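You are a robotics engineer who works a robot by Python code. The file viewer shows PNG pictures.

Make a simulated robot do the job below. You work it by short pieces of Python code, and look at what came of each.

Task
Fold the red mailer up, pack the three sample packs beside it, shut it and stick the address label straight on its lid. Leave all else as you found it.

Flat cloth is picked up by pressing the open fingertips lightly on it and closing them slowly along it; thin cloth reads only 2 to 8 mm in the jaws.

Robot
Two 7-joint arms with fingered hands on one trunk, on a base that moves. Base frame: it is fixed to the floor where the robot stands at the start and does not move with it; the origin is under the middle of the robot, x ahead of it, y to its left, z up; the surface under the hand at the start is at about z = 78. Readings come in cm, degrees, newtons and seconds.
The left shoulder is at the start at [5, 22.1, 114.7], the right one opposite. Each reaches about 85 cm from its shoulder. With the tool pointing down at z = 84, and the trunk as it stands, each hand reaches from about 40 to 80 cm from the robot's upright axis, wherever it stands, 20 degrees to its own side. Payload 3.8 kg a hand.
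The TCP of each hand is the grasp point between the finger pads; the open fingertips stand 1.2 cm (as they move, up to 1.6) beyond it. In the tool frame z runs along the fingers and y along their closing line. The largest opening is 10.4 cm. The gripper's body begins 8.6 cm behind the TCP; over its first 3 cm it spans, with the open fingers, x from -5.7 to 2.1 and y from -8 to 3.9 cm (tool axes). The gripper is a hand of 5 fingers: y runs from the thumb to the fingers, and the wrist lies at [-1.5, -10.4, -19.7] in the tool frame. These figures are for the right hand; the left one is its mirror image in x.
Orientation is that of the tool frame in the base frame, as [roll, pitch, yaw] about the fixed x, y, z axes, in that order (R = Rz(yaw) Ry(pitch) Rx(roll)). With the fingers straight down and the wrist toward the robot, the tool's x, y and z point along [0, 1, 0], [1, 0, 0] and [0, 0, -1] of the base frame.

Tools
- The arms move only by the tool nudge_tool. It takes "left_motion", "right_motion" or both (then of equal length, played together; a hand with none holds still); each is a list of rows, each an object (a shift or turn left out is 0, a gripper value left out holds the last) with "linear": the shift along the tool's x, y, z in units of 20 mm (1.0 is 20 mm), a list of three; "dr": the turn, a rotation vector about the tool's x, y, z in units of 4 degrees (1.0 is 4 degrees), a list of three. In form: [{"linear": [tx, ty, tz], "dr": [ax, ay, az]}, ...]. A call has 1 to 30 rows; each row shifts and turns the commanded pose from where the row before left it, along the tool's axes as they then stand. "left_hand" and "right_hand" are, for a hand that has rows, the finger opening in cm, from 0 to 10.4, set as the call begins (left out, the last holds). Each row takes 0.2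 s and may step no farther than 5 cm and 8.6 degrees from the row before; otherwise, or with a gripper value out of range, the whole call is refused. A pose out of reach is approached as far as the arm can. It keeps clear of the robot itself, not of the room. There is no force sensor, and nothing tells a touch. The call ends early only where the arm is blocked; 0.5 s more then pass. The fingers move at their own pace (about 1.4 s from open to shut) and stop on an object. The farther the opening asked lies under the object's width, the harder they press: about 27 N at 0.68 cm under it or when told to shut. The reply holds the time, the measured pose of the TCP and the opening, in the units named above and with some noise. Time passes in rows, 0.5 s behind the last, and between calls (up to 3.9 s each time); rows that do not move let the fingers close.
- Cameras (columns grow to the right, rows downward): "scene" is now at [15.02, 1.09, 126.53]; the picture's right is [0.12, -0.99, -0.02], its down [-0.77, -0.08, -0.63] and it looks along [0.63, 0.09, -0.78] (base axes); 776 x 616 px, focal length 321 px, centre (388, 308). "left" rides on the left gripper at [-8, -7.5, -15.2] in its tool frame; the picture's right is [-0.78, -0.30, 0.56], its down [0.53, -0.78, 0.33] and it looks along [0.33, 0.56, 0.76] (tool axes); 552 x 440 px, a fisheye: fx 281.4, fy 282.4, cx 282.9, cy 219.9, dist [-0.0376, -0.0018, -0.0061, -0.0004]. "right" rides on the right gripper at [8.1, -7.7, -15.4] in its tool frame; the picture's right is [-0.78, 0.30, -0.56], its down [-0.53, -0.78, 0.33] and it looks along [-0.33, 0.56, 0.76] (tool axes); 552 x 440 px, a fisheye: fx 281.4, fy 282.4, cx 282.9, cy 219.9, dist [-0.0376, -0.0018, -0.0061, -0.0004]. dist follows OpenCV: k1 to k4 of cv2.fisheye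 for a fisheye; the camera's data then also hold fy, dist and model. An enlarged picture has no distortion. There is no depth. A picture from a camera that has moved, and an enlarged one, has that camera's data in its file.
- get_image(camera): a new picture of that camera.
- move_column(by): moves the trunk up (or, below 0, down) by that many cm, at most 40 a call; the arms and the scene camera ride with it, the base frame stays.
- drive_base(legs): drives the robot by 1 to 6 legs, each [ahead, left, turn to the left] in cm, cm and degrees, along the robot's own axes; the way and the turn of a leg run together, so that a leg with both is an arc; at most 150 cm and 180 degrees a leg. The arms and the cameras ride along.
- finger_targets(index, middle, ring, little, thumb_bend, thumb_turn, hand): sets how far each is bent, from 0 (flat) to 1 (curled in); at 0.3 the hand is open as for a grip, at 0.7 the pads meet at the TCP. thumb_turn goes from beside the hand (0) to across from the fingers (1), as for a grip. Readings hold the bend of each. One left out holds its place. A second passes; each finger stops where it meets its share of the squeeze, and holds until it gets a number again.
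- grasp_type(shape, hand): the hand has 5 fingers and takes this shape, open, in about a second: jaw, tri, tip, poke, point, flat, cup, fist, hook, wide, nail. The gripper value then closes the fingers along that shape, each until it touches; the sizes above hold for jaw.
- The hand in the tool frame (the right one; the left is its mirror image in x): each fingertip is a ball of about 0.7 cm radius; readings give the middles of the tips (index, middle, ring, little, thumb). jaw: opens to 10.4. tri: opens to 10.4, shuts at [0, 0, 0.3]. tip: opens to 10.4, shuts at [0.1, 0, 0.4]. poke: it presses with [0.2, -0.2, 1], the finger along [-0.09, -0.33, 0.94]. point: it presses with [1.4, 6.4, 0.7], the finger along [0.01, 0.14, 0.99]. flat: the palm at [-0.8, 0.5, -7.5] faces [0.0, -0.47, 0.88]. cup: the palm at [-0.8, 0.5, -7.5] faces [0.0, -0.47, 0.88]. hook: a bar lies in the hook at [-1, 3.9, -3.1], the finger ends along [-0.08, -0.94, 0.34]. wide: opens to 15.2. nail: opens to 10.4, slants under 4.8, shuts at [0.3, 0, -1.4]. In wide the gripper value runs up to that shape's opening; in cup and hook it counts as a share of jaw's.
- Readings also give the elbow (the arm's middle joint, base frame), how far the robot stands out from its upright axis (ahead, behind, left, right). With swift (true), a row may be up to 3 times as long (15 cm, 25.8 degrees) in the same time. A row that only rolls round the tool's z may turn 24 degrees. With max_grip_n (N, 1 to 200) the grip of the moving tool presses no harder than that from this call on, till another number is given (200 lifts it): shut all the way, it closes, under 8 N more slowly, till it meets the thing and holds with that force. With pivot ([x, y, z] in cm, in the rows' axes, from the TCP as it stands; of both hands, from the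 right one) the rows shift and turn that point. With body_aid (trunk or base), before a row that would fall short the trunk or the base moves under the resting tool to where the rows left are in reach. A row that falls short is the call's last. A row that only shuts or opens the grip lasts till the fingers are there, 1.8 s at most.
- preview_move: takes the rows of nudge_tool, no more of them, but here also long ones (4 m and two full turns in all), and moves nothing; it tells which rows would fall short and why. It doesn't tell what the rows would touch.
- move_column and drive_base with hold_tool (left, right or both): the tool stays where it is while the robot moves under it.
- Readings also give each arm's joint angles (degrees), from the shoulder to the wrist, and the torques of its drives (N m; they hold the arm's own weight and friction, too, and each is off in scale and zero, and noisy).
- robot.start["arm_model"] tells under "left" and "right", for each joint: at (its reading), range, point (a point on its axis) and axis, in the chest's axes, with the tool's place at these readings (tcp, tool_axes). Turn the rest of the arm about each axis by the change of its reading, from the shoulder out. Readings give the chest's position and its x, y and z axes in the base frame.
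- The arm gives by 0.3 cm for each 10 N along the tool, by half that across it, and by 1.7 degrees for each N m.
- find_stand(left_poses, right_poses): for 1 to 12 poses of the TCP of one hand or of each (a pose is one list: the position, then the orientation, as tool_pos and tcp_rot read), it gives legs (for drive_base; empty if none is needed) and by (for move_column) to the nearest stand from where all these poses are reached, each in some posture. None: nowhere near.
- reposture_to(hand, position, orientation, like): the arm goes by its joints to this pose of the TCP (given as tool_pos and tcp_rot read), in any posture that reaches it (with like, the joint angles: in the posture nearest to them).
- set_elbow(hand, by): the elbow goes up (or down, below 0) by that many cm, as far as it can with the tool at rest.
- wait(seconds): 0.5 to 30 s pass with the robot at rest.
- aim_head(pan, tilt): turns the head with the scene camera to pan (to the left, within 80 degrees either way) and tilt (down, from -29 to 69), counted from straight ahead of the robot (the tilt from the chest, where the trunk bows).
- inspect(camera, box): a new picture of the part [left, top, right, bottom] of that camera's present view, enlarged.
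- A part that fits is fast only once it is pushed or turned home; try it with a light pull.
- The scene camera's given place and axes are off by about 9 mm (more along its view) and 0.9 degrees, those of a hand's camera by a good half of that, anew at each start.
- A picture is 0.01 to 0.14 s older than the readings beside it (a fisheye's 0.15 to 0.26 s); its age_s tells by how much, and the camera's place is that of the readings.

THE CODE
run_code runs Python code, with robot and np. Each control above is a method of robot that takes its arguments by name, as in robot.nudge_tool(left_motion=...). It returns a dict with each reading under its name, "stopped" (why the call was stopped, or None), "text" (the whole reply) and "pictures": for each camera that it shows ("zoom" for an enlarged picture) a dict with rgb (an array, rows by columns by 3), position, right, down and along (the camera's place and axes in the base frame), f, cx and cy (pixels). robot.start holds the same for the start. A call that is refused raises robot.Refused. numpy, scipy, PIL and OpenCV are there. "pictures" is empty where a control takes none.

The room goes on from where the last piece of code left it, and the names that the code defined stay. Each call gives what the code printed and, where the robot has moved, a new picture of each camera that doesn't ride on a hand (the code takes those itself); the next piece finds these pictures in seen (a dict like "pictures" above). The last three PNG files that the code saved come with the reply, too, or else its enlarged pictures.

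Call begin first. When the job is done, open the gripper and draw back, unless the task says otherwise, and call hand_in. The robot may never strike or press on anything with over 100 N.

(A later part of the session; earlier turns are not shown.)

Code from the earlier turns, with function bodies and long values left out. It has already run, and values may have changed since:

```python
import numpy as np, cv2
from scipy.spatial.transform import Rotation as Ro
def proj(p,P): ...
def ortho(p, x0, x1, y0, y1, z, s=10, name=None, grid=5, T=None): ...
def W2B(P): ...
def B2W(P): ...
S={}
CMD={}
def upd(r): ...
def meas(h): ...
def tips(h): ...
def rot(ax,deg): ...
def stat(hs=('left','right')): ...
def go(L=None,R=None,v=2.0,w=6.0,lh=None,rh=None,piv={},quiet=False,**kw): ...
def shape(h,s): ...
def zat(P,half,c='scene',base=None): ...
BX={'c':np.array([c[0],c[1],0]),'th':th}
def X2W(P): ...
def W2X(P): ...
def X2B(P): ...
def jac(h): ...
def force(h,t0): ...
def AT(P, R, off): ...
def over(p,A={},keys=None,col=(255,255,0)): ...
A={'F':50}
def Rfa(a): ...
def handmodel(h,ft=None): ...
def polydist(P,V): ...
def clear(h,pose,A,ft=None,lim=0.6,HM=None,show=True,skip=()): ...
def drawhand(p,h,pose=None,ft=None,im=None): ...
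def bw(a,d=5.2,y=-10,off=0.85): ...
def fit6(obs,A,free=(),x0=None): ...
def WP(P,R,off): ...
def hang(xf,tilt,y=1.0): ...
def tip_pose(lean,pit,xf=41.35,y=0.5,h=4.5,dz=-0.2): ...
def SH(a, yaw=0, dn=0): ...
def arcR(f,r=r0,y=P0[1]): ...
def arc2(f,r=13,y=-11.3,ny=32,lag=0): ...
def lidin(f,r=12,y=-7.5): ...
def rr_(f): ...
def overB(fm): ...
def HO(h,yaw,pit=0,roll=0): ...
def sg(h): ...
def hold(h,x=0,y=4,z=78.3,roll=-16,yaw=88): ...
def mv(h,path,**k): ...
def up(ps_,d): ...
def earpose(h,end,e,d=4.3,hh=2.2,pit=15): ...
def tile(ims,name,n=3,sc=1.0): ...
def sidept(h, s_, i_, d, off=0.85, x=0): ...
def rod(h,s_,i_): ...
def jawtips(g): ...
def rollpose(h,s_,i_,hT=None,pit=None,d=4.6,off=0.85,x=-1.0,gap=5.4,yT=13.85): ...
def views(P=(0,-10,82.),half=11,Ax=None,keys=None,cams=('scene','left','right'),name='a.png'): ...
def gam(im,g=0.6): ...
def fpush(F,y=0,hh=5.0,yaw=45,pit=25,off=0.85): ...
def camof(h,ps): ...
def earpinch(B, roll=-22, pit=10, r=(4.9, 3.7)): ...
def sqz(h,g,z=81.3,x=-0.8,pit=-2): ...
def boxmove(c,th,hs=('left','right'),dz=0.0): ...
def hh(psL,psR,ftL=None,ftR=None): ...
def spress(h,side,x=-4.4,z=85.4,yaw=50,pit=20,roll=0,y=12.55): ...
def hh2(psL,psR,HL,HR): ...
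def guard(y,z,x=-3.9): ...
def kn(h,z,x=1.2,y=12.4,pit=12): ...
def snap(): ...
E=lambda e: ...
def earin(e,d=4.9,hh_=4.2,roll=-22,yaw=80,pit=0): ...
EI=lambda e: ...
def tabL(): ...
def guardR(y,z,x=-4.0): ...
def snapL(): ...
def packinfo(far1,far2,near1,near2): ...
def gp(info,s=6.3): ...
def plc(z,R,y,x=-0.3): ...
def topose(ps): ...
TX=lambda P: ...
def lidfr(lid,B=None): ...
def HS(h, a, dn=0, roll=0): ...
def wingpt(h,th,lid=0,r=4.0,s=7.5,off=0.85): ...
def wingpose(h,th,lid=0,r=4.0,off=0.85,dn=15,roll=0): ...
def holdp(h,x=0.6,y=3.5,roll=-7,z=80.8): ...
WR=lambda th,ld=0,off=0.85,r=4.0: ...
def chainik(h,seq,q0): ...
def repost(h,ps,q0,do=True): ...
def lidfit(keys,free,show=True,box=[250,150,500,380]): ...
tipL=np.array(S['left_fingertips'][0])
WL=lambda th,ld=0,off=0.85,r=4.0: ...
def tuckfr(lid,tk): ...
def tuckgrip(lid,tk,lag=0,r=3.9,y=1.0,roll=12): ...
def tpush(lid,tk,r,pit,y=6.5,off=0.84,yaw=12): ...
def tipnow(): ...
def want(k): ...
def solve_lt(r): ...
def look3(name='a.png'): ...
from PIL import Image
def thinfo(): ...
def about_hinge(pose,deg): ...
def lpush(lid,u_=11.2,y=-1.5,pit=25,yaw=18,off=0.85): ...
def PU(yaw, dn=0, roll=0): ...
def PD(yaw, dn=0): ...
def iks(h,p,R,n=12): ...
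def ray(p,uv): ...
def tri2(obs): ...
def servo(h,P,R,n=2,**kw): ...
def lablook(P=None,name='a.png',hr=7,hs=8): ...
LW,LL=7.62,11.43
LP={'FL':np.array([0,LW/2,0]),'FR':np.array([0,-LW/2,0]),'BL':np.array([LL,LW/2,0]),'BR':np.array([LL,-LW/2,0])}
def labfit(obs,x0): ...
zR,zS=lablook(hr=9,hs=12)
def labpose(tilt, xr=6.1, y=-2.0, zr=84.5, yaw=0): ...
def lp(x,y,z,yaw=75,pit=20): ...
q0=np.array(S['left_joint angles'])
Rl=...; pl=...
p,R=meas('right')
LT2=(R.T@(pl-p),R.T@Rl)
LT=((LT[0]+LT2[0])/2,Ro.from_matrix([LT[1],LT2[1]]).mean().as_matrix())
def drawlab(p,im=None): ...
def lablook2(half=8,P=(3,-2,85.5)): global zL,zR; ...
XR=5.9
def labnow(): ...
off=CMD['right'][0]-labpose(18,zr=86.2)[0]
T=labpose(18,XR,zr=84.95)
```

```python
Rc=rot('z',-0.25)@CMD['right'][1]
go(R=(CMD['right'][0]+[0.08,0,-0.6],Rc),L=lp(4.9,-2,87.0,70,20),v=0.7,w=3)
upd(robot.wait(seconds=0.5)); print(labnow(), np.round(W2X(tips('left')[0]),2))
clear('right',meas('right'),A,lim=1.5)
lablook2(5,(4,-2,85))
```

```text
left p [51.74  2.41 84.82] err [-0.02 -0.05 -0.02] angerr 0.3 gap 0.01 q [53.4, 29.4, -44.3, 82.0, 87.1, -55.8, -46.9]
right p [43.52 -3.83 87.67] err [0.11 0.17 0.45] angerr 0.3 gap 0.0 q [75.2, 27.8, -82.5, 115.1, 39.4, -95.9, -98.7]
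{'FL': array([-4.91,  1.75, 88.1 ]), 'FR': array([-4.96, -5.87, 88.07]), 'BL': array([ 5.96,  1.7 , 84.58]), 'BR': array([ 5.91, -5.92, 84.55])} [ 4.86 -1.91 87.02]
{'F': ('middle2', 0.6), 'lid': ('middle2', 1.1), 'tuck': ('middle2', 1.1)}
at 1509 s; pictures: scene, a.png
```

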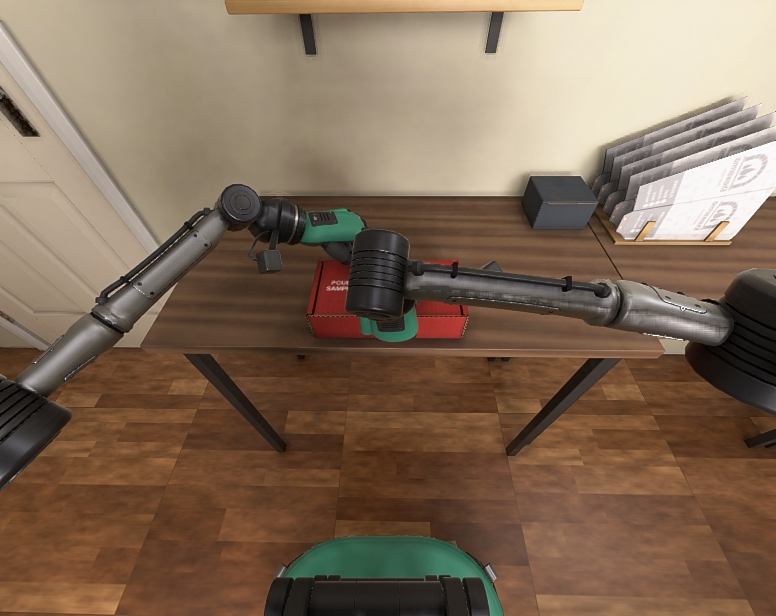

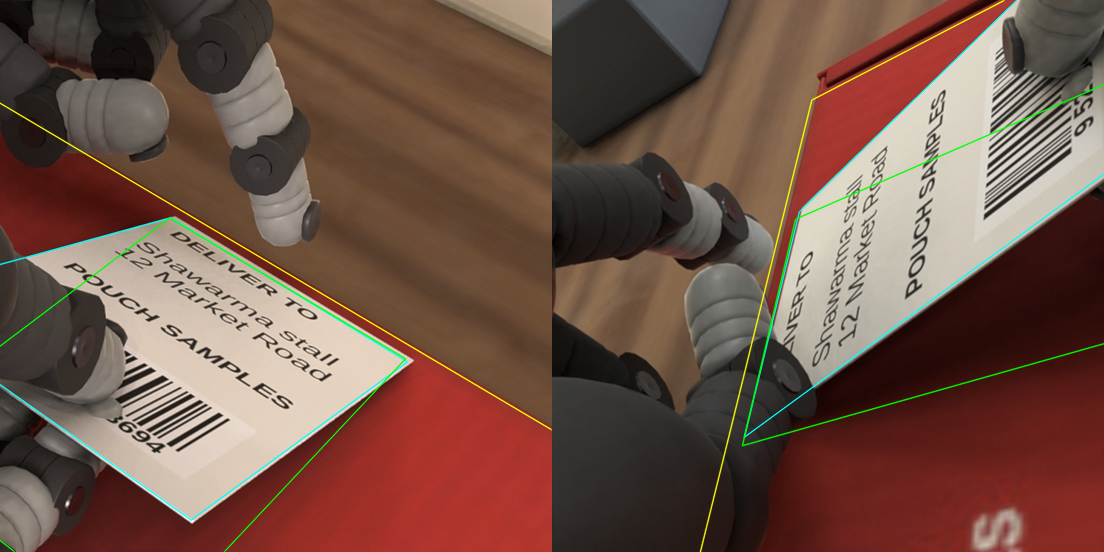

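```python
t0L=np.array(S['left_joint torques'])
go(R=up(CMD['right'],[-0.03,0.05,-0.15]),L=lp(5.0,-2,85.7,70,20),v=0.4,w=3)
go(L=lp(5.0,-2,85.05,70,20),v=0.2,w=3)
upd(robot.wait(seconds=0.5)); print(labnow(), np.round(W2X(tips('left')[0]),2), force('left',t0L)); print(S['right_fingertips'])
lablook2(7,(1,-2,85.5))
```

```text
left p [51.75  2.52 83.64] err [-0.1   0.06  0.1 ] angerr 0.3 gap 0.01 q [52.6, 28.8, -44.3, 80.6, 87.2, -55.1, -48.7]
right p [43.43 -3.78 87.42] err [0.05 0.18 0.35] angerr 0.3 gap 0.0 q [75.0, 27.7, -82.8, 114.9, 39.1, -95.6, -98.6]
left p [51.94  2.33 83.18] err [ 0.09 -0.13  0.29] angerr 0.4 gap 0.01 q [52.2, 28.4, -44.2, 79.9, 87.4, -54.7, -49.6]
{'FL': array([-5.01,  1.8 , 87.86]), 'FR': array([-5.05, -5.82, 87.81]), 'BL': array([ 5.87,  1.78, 84.36]), 'BR': array([ 5.83, -5.84, 84.31])} [ 5.04 -2.08 85.43] [1.15 0.04 2.17]
[[0.6, 0.42, 0.4], [-1.12, 0.36, 0.32], [-2.71, 0.42, 0.02], [-4.32, 0.18, -1.15], [0.04, -0.73, 0.3]]
at 1512 s; pictures: scene, a.png
```

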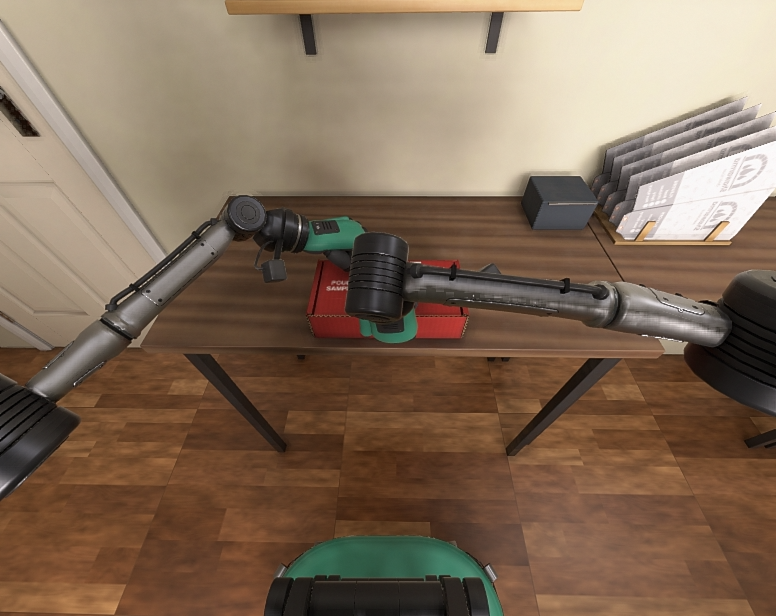

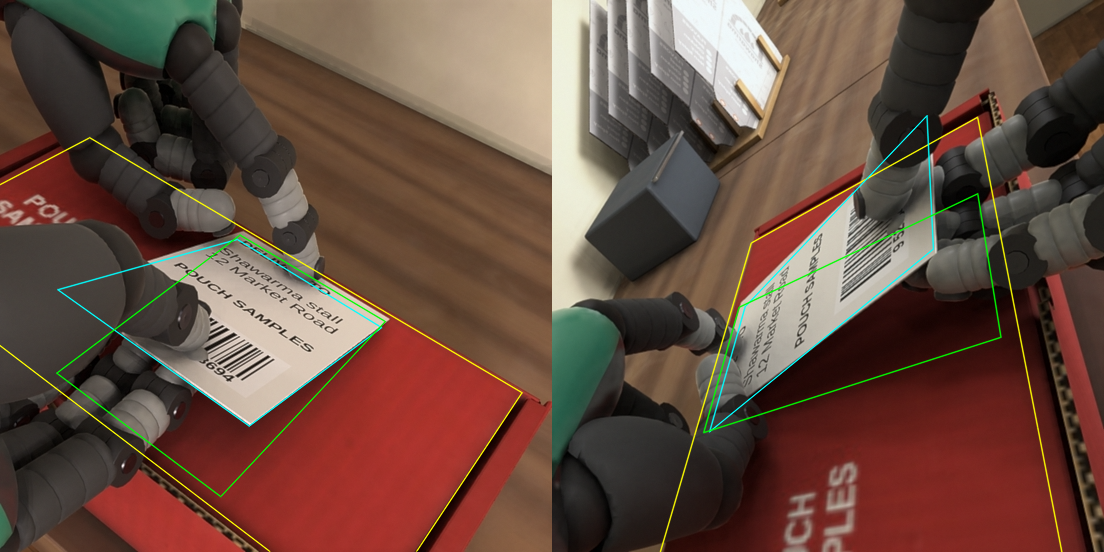

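```python
print(np.round([W2X(t) for t in tips('left')],2))
z1=zat(X2W(np.array([5,-2,84.8])),3.2,'right'); z2=zat(X2W(np.array([4,-3,85.])),3.5,'left'); z3=zat(X2W(np.array([-3,-1,87.])),3.5,'left')
Image.fromarray(z1['rgb'][::-1,::-1]).save('a.png'); Image.fromarray(gam(z2['rgb'])).save('b.png'); Image.fromarray(gam(z3['rgb'])).save('c.png')
```

```text
[[ 5.04 -2.08 85.43]
 [ 4.29  6.79 88.26]
 [ 5.62  7.74 88.71]
 [ 6.78  8.23 89.23]
 [ 3.4   1.5  86.77]]
at 1512 s; pictures: a.png, b.png, c.png
```

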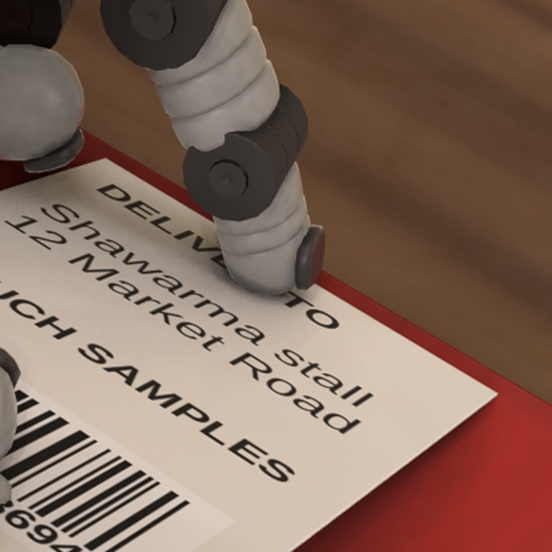

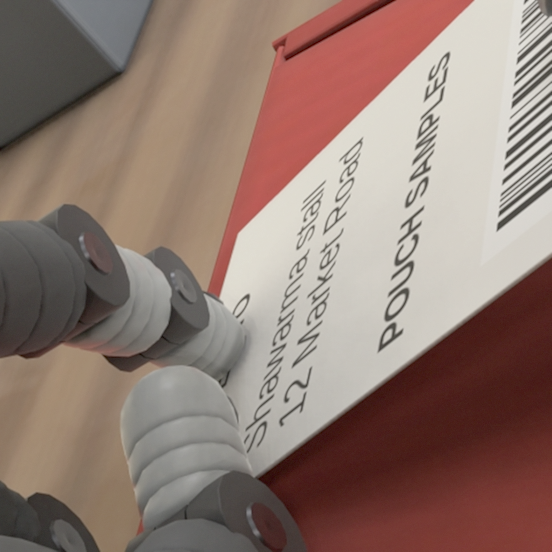

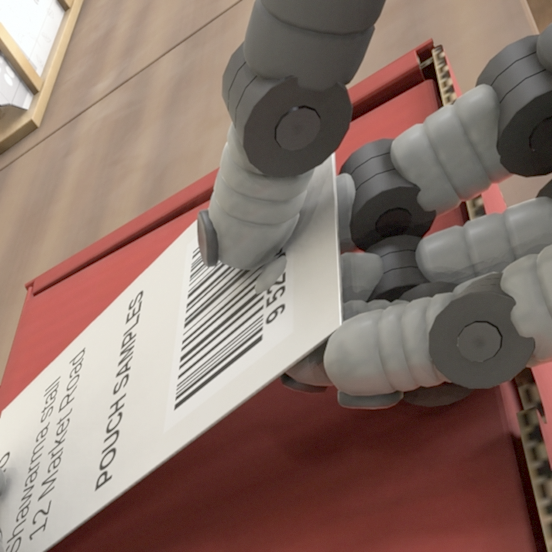

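```python
go(R=CMD['right'],rh=1.0); upd(robot.wait(seconds=0.8)); print(np.round([W2X(t) for t in tips('right')],2)); print(np.round(W2X(tips('left')[0]),2), force('left',t0L))
M=meas('right')
for dx in (0,-0.5,-1,-1.5,-2,-2.5,-3):
    for dz in np.arange(0,-3,-0.1):
        c=clear('right',up(M,[dx,0,dz]),A,lim=0.3,show=False)
        if c: break
    print(dx,round(dz,1),c)
lablook2(7,(1,-2,85.5))
```

```text
right p [43.43 -3.79 87.46] err [0.05 0.17 0.39] angerr 0.5 gap 0.89 q [75.0, 27.7, -82.8, 114.8, 39.1, -95.6, -98.7]
[[-4.14 -2.91 86.4 ]
 [-4.18 -1.27 86.44]
 [-4.59  0.44 86.35]
 [-5.56  2.01 86.99]
 [-3.48 -2.09 88.52]]
[ 5.04 -2.09 85.43] [ 1.64 -1.18  2.12]
0 0.0 {'F': ('middle2', 0.0)}
-0.5 0.0 {'F': ('middle2', 0.1)}
-1 0.0 {'F': ('middle2', 0.2)}
-1.5 0.0 {'F': ('middle2', 0.2)}
-2 -0.3 {'F': ('middle2', 0.3)}
-2.5 -0.7 {'F': ('middle3', 0.3)}
-3 -1.0 {'F': ('index3', 0.3)}
at 1514 s; pictures: scene, a.png
```

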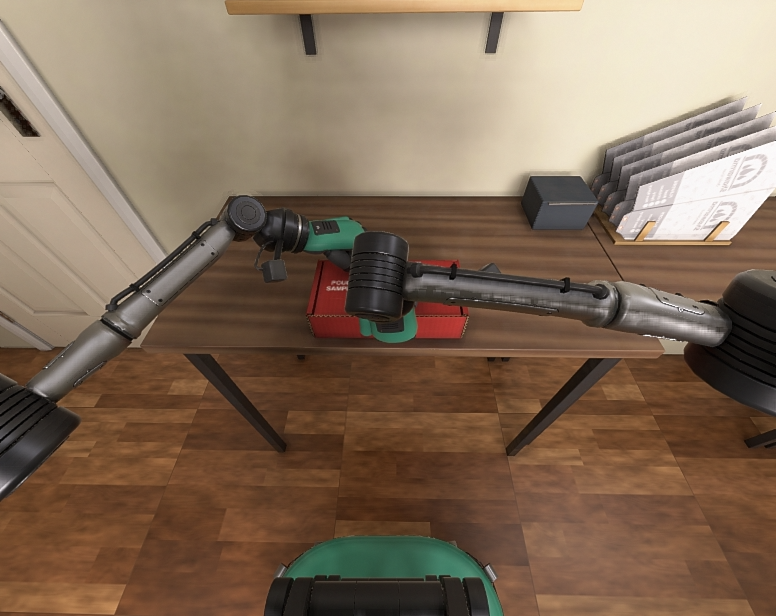

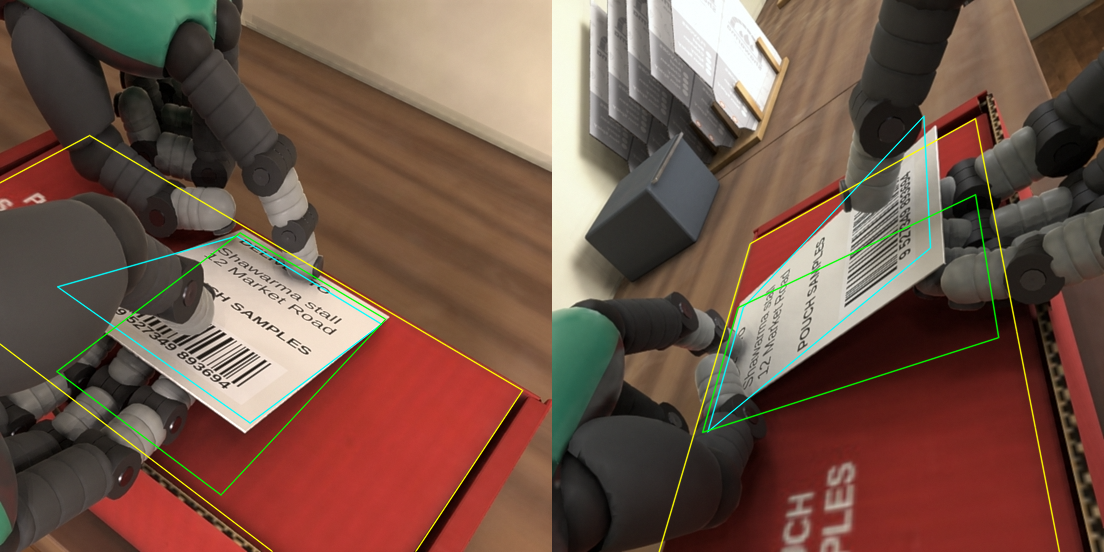

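```python
R1=(CMD['right'][0].copy(),CMD['right'][1].copy())
go(R=up(R1,[-1.2,0,0.05]),L=lp(5.0,-2,84.9,70,20),v=0.15,w=3)
lablook2(7,(1,-2,85.5)); Image.open('a.png').save('b.png')
go(R=up(R1,[-2.0,0,-0.25]),L=lp(5.0,-2,84.8,70,20),v=0.15,w=3)
go(R=up(R1,[-3.2,0,-0.6]),v=0.15,w=3)
print(np.round(W2X(tips('left')[0]),2), force('left',t0L))
lablook2(7,(1,-2,85.5))
```

```text
left p [51.96  2.33 83.03] err [ 0.11 -0.13  0.29] angerr 0.7 gap 9.58 q [52.7, 28.9, -45.4, 79.7, 88.8, -53.7, -50.1]
right p [42.18 -3.79 87.41] err [0.   0.16 0.29] angerr 0.4 gap 0.74 q [74.6, 28.0, -83.1, 117.2, 38.8, -96.9, -97.2]
left p [51.84  2.28 82.96] err [-0.01 -0.18  0.32] angerr 0.8 gap 9.58 q [52.5, 28.9, -45.3, 79.7, 88.9, -53.6, -50.3]
right p [41.54 -3.79 87.06] err [0.16 0.16 0.24] angerr 0.4 gap 0.72 q [74.1, 28.2, -83.6, 118.3, 38.2, -97.3, -96.3]
right p [40.35 -3.73 86.77] err [0.17 0.22 0.3 ] angerr 0.4 gap 1.07 q [73.4, 28.5, -84.4, 120.2, 37.3, -98.2, -94.8]
[ 4.94 -1.91 85.08] [ 1.91 -2.04  3.61]
at 1520 s; pictures: scene, b.png, a.png
```

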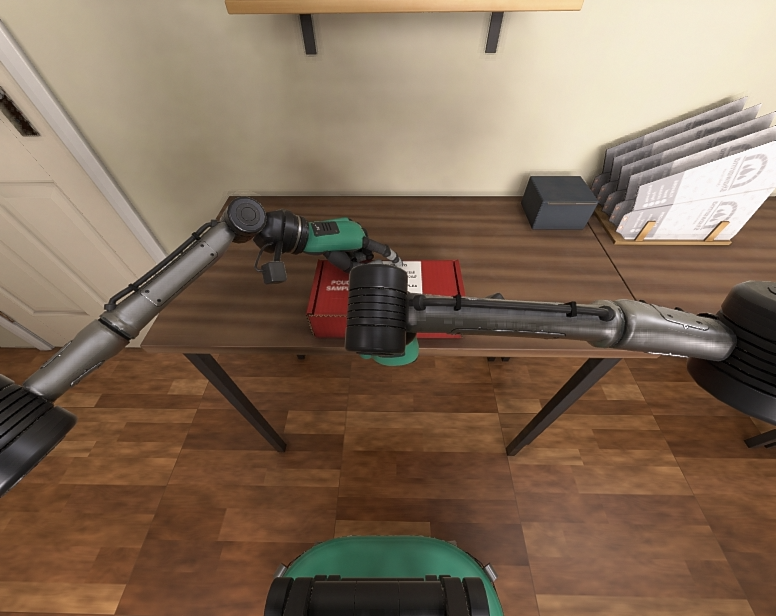

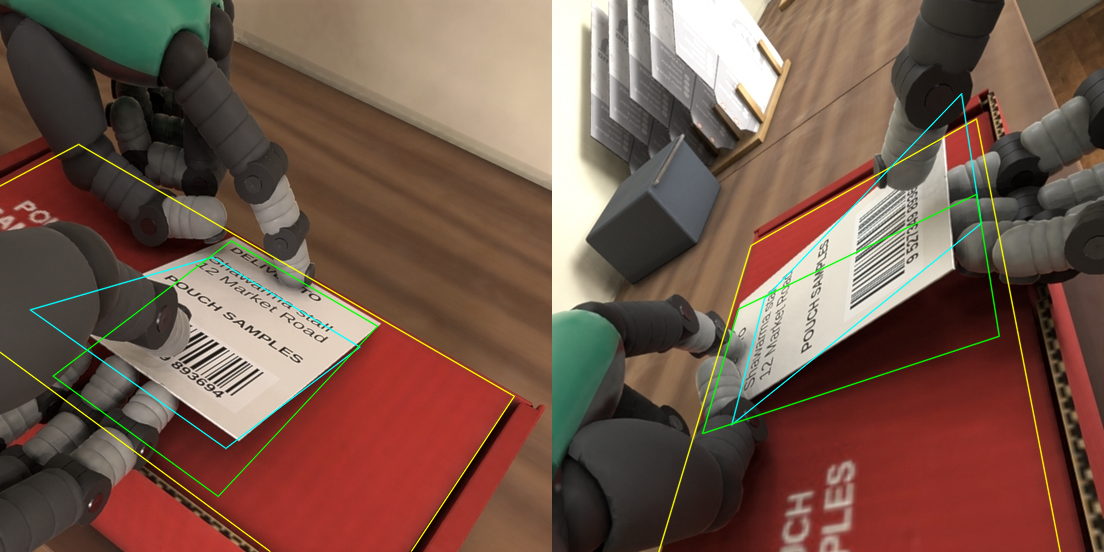

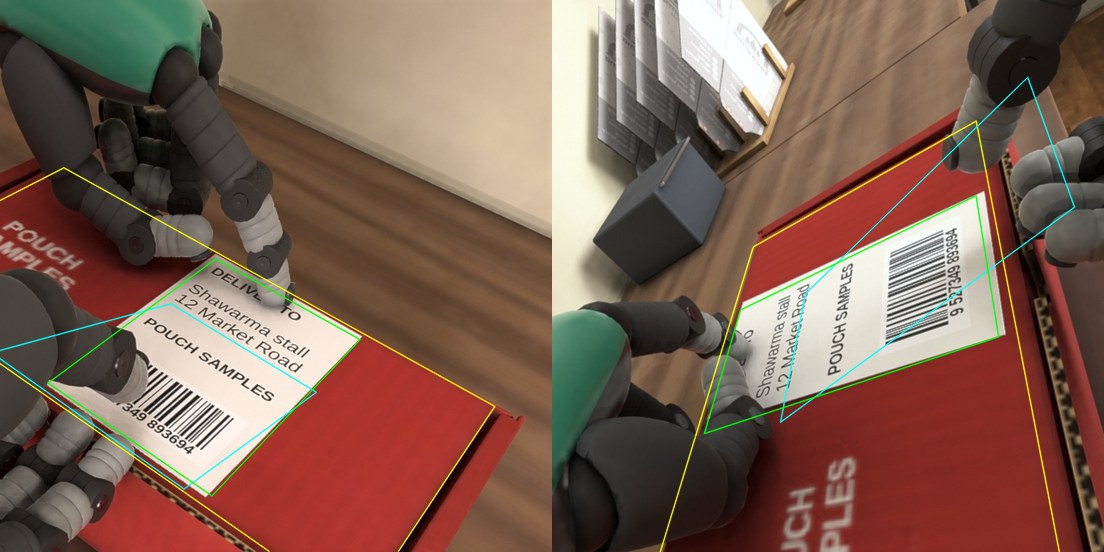

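```python
go(R=up(CMD['right'],[-2,0,1]),v=0.6,w=3)
go(R=up(CMD['right'],[0,-3,5]),v=1.2,w=3)
go(R=(np.array([48,-27,94.]),PU(0,8)),v=2,w=4)
zS=zat(X2W(np.array([0,-2,84.])),9,'scene')
Image.fromarray(zS['rgb']).save('a.png')
im=ortho(zS,-8,8,-14,14,84.35,s=30,grid=0,T=lambda P:X2B(P)); Image.fromarray(im).save('b.png')
z2=zat(X2W(np.array([-3,0,84.5])),4,'left'); Image.fromarray(gam(z2['rgb'])).save('c.png')
```

```text
right p [38.16 -3.74 87.78] err [-0.02  0.21  0.31] angerr 0.4 gap 1.07 q [73.4, 28.6, -84.0, 124.4, 37.9, -101.5, -92.5]
right p [38.27 -6.93 92.83] err [0.09 0.02 0.36] angerr 0.4 gap 1.07 q [76.7, 34.6, -77.7, 130.3, 45.1, -104.6, -95.3]
right p [ 48.08 -26.9   94.41] err [0.08 0.1  0.41] angerr 0.3 gap 1.07 q [70.6, 75.8, -72.0, 129.4, 39.3, -62.1, -116.1]
at 1526 s; pictures: scene, a.png, b.png, c.png
```

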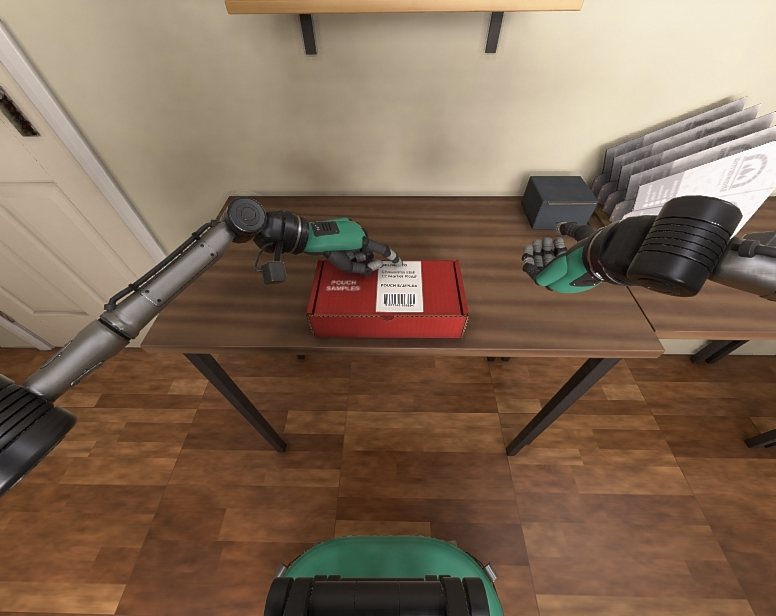

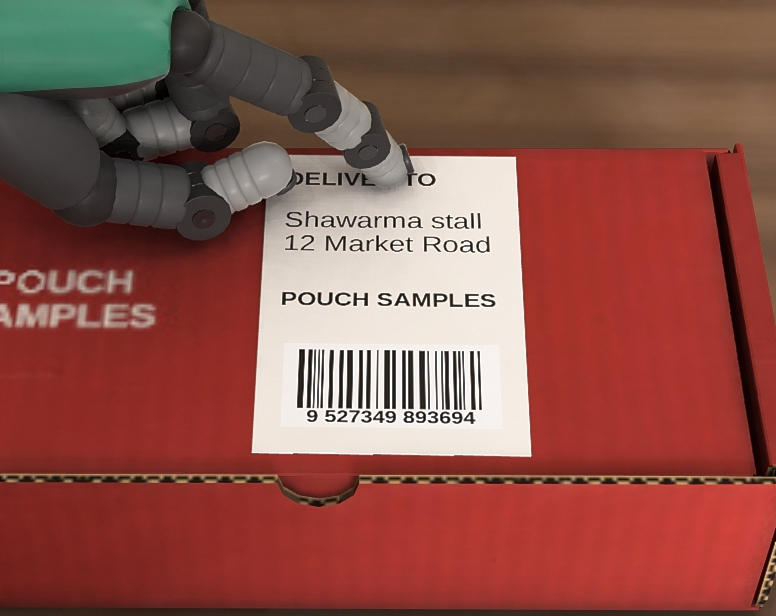

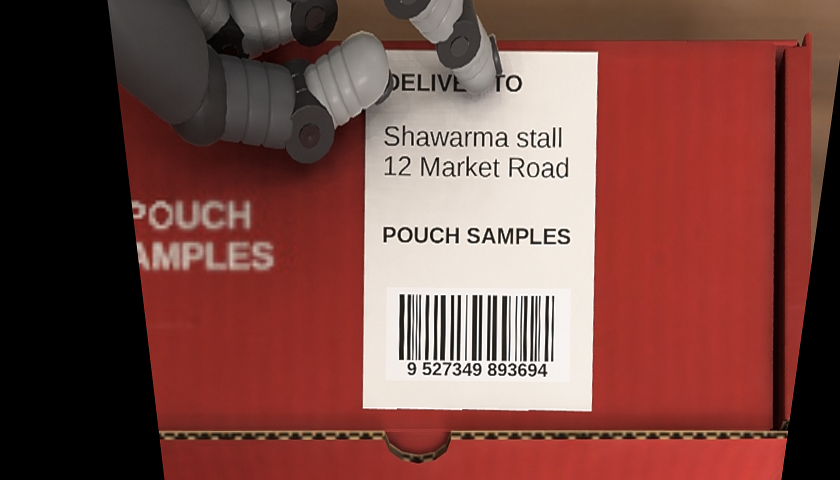

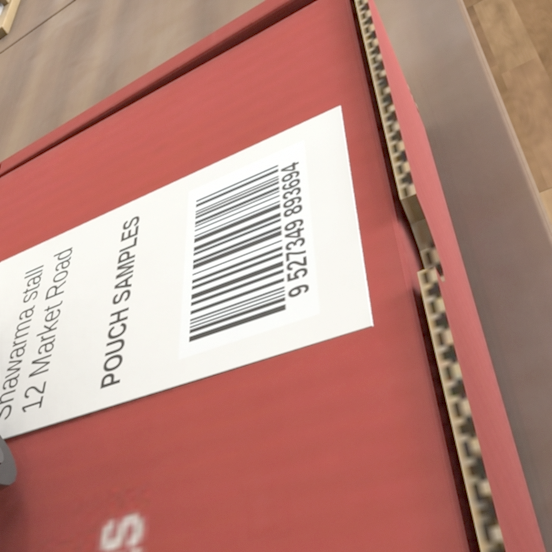

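```python
def lidz(x): return 84.42-(6.5-x)*0.022
go(L=lp(5.0,-2,84.35,70,20),v=0.2,w=3); upd(robot.wait(seconds=1.0)); print(np.round(W2X(tips('left')[0]),2), force('left',t0L))
go(L=lp(5.0,-2,86.5,70,20),v=0.3,w=3)
go(L=lp(0.2,-2,86.5,70,10),v=1.0,w=3); upd(robot.wait(seconds=0.5)); t0L=np.array(S['left_joint torques'])
go(L=lp(0.2,-2,84.2,70,10),v=0.3,w=3); upd(robot.wait(seconds=1.5)); print(np.round(W2X(tips('left')[0]),2), force('left',t0L)); stat(['left'])
zS=zat(X2W(np.array([0,-2,84.])),9,'scene'); zR=zat(X2W(np.array([0,-2,84.])),9,'right')
tile([zS['rgb'],zR['rgb'][::-1,::-1]],'a.png',n=2)
```

```text
left p [51.79  2.49 82.77] err [-0.06  0.03  0.58] angerr 1.3 gap 0.0 q [52.0, 28.9, -45.0, 79.4, 89.4, -53.2, -51.2]
[ 4.98 -2.   85.07] [ 2.26 -1.27  6.54]
left p [51.85  2.45 84.38] err [-0.   -0.01  0.04] angerr 0.3 gap 9.6 q [53.8, 29.5, -45.3, 81.3, 87.9, -54.9, -47.7]
left p [46.93  2.84 85.37] err [-0.03  0.06 -0.05] angerr 0.1 gap 9.6 q [55.5, 34.8, -49.8, 94.7, 78.1, -60.6, -30.3]
left p [46.98  2.74 83.47] err [ 0.02 -0.04  0.35] angerr 1.1 gap 0.02 q [53.4, 34.5, -49.9, 93.3, 78.3, -58.2, -33.0]
[ 0.16 -1.88 84.91] [ 2.79 -2.5   5.42]
left p [46.98  2.82 83.63] err [0.02 0.04 0.51] angerr 1.2 gap 0.02 q [53.3, 34.5, -49.8, 93.3, 78.5, -58.1, -33.1]
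at 1535 s; pictures: scene, a.png
```

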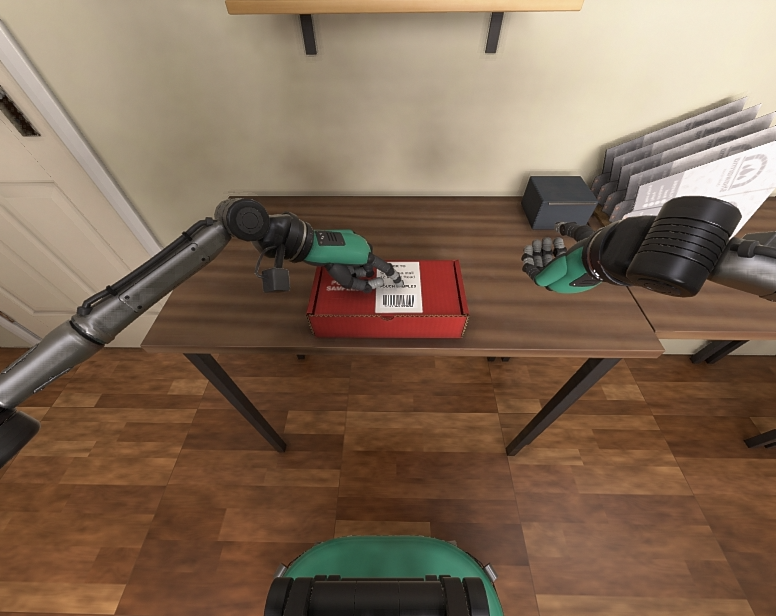

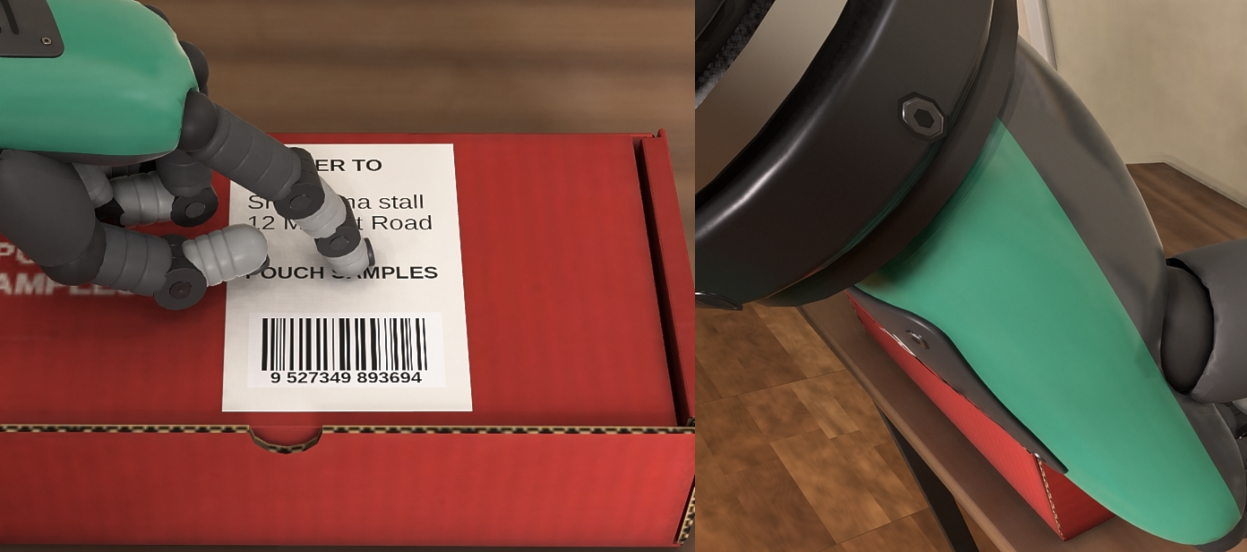

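```python
go(L=lp(0.2,-2,83.75,70,10),v=0.2,w=3,quiet=True); upd(robot.wait(seconds=1.0)); print(np.round(W2X(tips('left')[0]),2), np.round(force('left',t0L),1))
go(L=lp(0.2,-2,86.2,70,10),v=0.5,w=3,quiet=True)
pts=[(4.8,-4.7),(4.8,0.7),(1.7,0.7),(1.7,-4.7),(-1.4,-4.7),(-1.4,0.7),(-4.5,0.7),(-4.5,-2),(-4.5,-4.7),(-2.2,-2),(2.6,-2)]
for x,y in pts:
    go(L=lp(x,y,86.2,70,10),v=1.0,w=3,quiet=True); t0L=np.array(S['left_joint torques'])
    go(L=lp(x,y,lidz(x)+0.65-1.15,70,10),v=0.35,w=3,quiet=True); upd(robot.wait(seconds=0.8))
    print((x,y),np.round(W2X(tips('left')[0]),2), np.round(force('left',t0L),1))
    go(L=lp(x,y,86.2,70,10),v=0.5,w=3,quiet=True)
go(L=lp(2,8,91,70,10),v=1.2,w=3)
zS=zat(X2W(np.array([0,0,83.])),13,'scene'); zL=zat(X2W(np.array([0,-2,84.])),8,'left')
tile([zS['rgb'],zL['rgb']],'a.png',n=2)
```

```text
[ 0.38 -1.92 84.86] [ 3.6 -4.   8.7]
(4.8, -4.7) [ 4.62 -4.85 84.97] [ 2.7 -2.1  9. ]
(4.8, 0.7) [ 4.74  0.51 85.1 ] [ 2.  -0.9  9.2]
(1.7, 0.7) [ 1.72  0.63 84.93] [ 1.7 -0.8  9.7]
(1.7, -4.7) [ 1.62 -4.78 84.85] [ 2.2 -2.   9. ]
(-1.4, -4.7) [-1.37 -4.64 84.54] [ 1.8 -1.9  9.2]
(-1.4, 0.7) [-1.29  0.75 84.67] [ 1.  -0.1 10.1]
(-4.5, 0.7) [-4.5   0.62 84.67] [ 1.3 -1.3  9.2]
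(-4.5, -2) [-4.5  -2.11 84.63] [ 2.6 -2.5  9.2]
(-4.5, -4.7) [-4.46 -5.02 84.6 ] [ 2.2 -1.4  8.9]
(-2.2, -2) [-2.22 -2.2  84.84] [ 2.2 -3.   8.9]
(2.6, -2) [ 2.58 -2.45 85.  ] [ 2.2 -1.1  9.2]
left p [48.86 12.71 90.04] err [-0.01 -0.05  0.12] angerr 0.2 gap 0.0 q [57.3, 44.3, -42.3, 92.3, 90.7, -67.8, -40.5]
at 1603 s; pictures: scene, a.png
```

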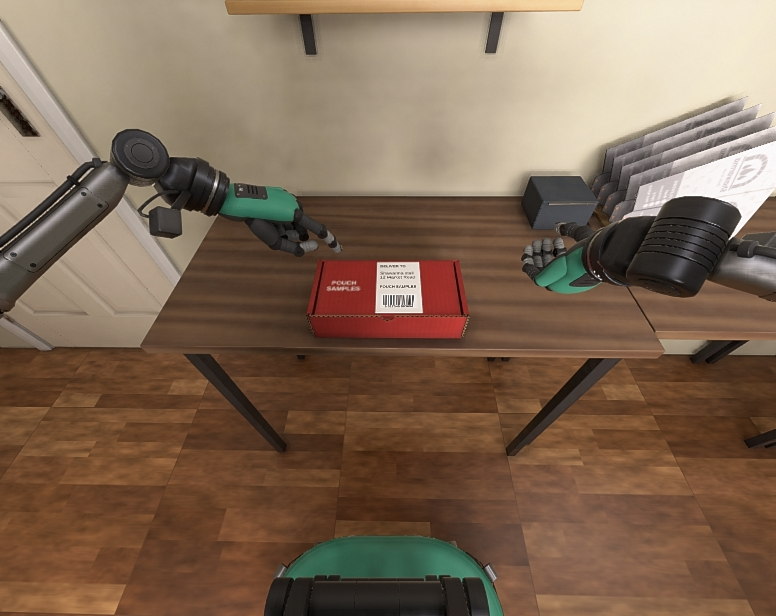

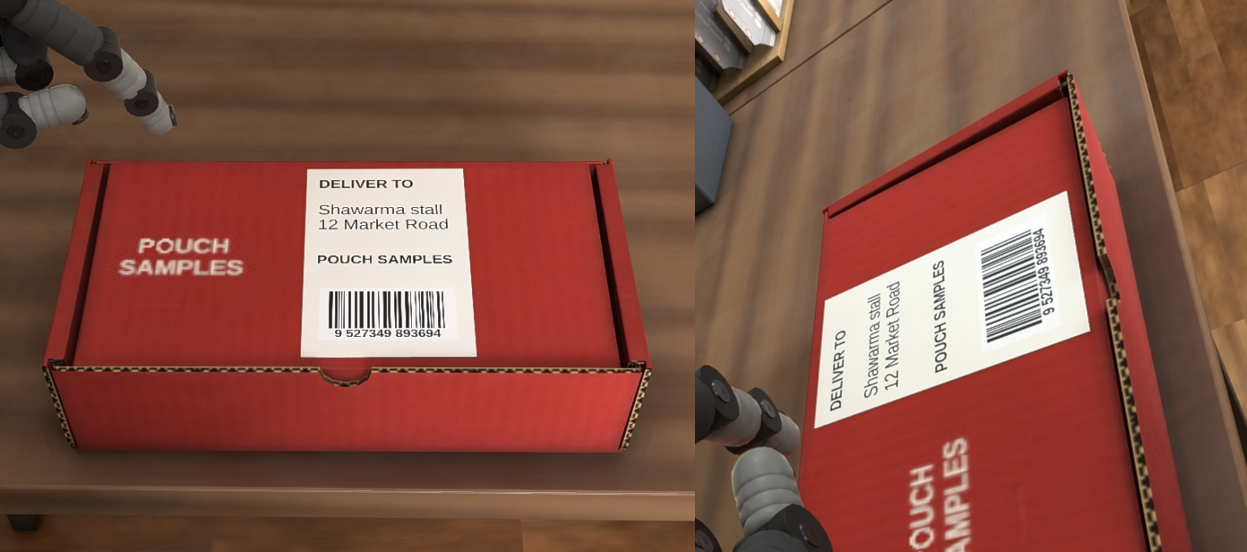

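```python
def labmeas(name=None):
    z=zat(X2W(np.array([0,0,83.])),11.5,'scene')
    im=ortho(z,-8,8,-14,14,84.2,s=30,grid=0,T=lambda P:X2B(P))
    if name: Image.fromarray(im).save(name)
    m=(im[...,1]>150)&(im[...,2]>130)
    n,lab,st,cen=cv2.connectedComponentsWithStats(cv2.morphologyEx(m.astype(np.uint8),cv2.MORPH_CLOSE,np.ones((5,5))))
    i=1+np.argmax(st[1:,4]); ys,xs=np.nonzero(lab==i); rc=cv2.minAreaRect(np.c_[xs,ys].astype(np.float32))
    t=(im[...,1]>120)[150:300,60:300]; ty,tx=np.nonzero(t)
    print('label centre x,y',round(8-rc[0][1]/30,2),round(14-rc[0][0]/30,2),'size',np.round(np.array(rc[1])/30,2),'ang',round(rc[2],2),'| print centre',round(8-(150+ty.mean())/30,2),round(14-(60+tx.mean())/30,2))
    return im
go(L=lp(2,16,93,70,10),v=1.5,w=3,quiet=True)
im1=labmeas()
go(L=lp(0.2,-2,86.5,70,10),v=1.5,w=3,quiet=True); t0L=np.array(S['left_joint torques'])
go(L=lp(0.2,-2,84.45,70,10),v=0.3,w=3,quiet=True)
go(L=lp(0.2,-2.8,84.45,70,10),v=0.15,w=3,quiet=True); print(np.round(W2X(tips('left')[0]),2), np.round(force('left',t0L),1))
go(L=lp(0.2,-2.8,86.5,70,10),v=0.4,w=3,quiet=True)
go(L=lp(2,16,93,70,10),v=1.5,w=3,quiet=True)
im2=labmeas('a.png')
```

```text
label centre x,y 0.32 -1.78 size [11.97  7.7 ] ang 90.0 | print centre 0.14 7.76
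[ 0.23 -2.79 84.85] [1.  2.2 5.4]
label centre x,y 0.32 -1.83 size [11.97  7.73] ang 90.0 | print centre 0.14 7.7
at 1616 s; pictures: scene, a.png
```

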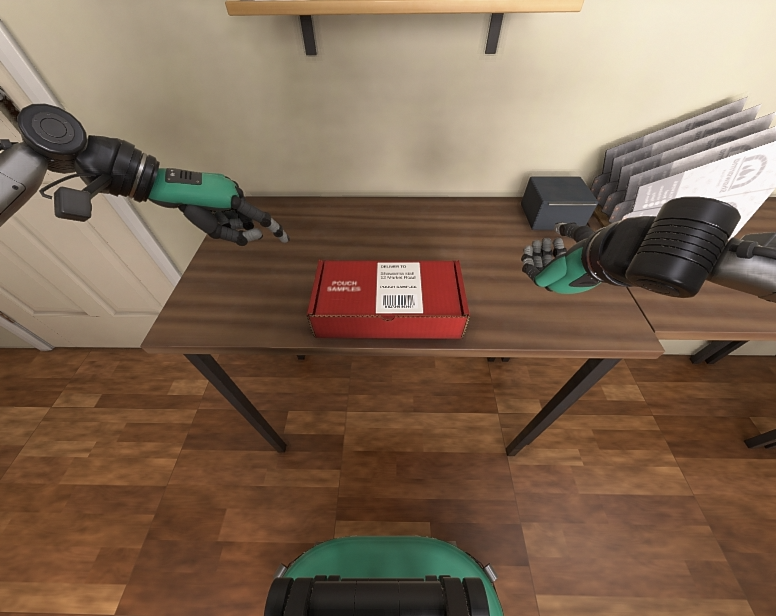

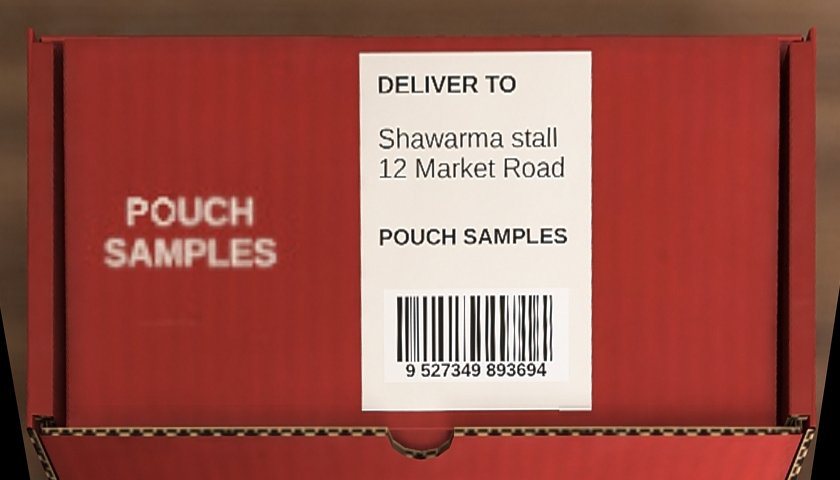

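```python
go(L=lp(2,26,99,70,15),R=(np.array([48,-34,99.]),PU(0,8)),v=1.5,w=3,rh=9.0)
shape('left','jaw'); upd(robot.wait(seconds=1.5))
go(L=CMD['left'],lh=9.0)
upd(robot.wait(seconds=15)); stat()
im3=labmeas()
zS=zat(X2W(np.array([0,0,82.])),12,'scene'); Image.fromarray(zS['rgb']).save('a.png')
zL=zat(X2W(np.array([0,2,82.])),13,'left'); Image.fromarray(zL['rgb']).save('b.png')
zD=zat(np.array([76,-46,84.]),16,'scene'); Image.fromarray(zD['rgb']).save('c.png')
```

```text
left p [49.1  30.55 97.36] err [-0.01 -0.1  -0.01] angerr 0.2 gap 9.6 q [58.7, 56.5, -28.9, 77.6, 108.6, -83.8, -59.8]
right p [ 48.12 -34.12  99.22] err [ 0.12 -0.12  0.22] angerr 0.2 gap 9.12 q [73.7, 87.3, -67.1, 127.3, 55.0, -56.0, -129.8]
left p [49.1  30.53 97.36] err [-0.02 -0.12 -0.01] angerr 0.3 gap 9.2 q [58.7, 56.5, -28.9, 77.6, 108.6, -83.8, -59.8]
left p [49.1  30.53 97.36] err [-0.02 -0.12 -0.01] angerr 0.3 gap 8.9 q [58.7, 56.5, -28.9, 77.6, 108.6, -83.8, -59.8]
right p [ 48.1  -34.11  99.2 ] err [ 0.1  -0.11  0.2 ] angerr 0.2 gap 9.12 q [73.7, 87.3, -67.1, 127.4, 54.9, -56.0, -129.8]
label centre x,y 0.3 -1.87 size [11.97  7.73] ang 89.62 | print centre 0.16 7.7
at 1636 s; pictures: scene, a.png, b.png, c.png
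```

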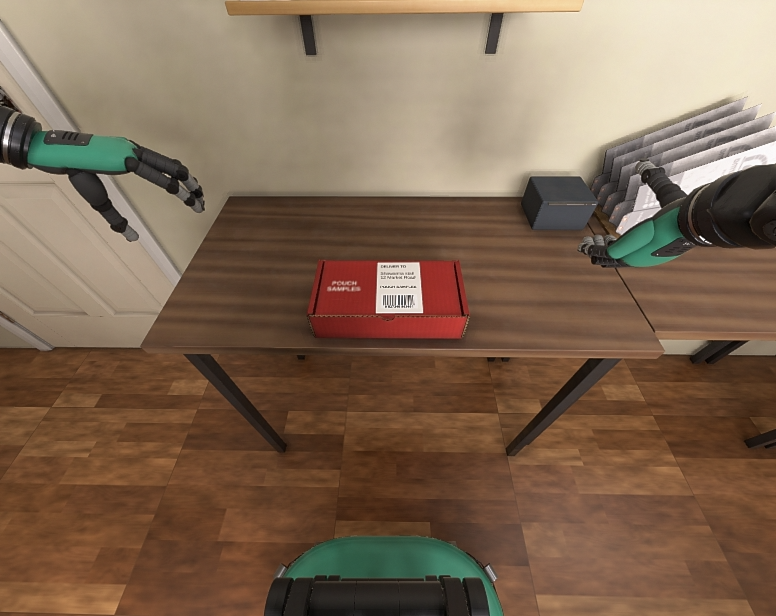

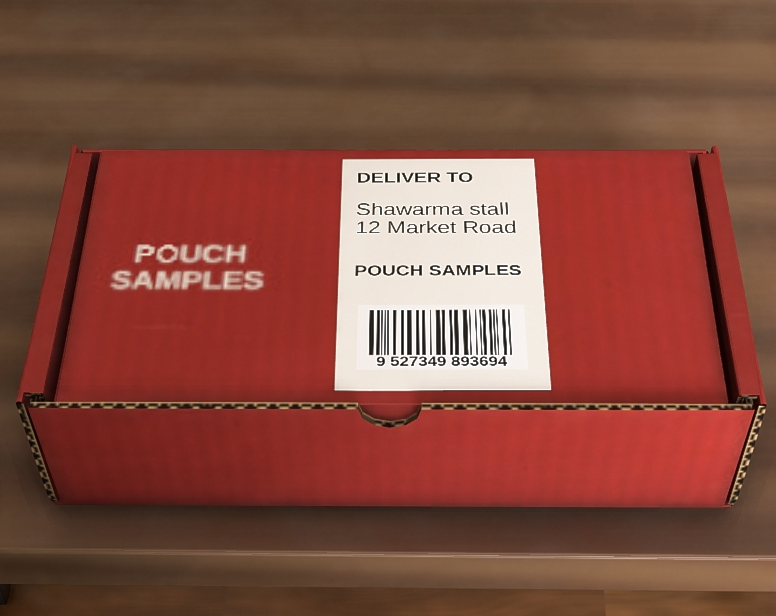

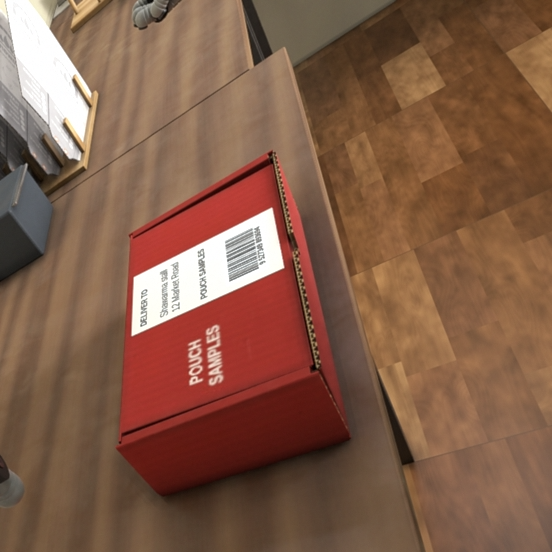

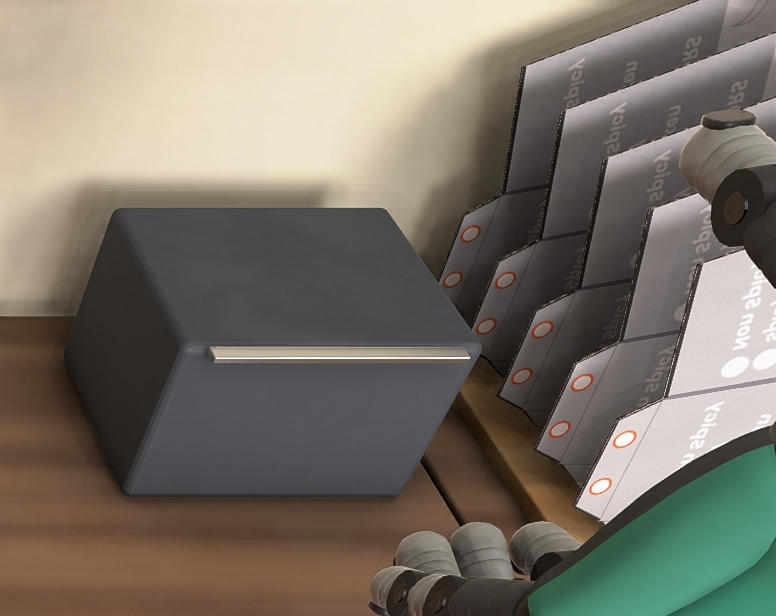

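Request:
hand_in()

```text
Handed in.
```

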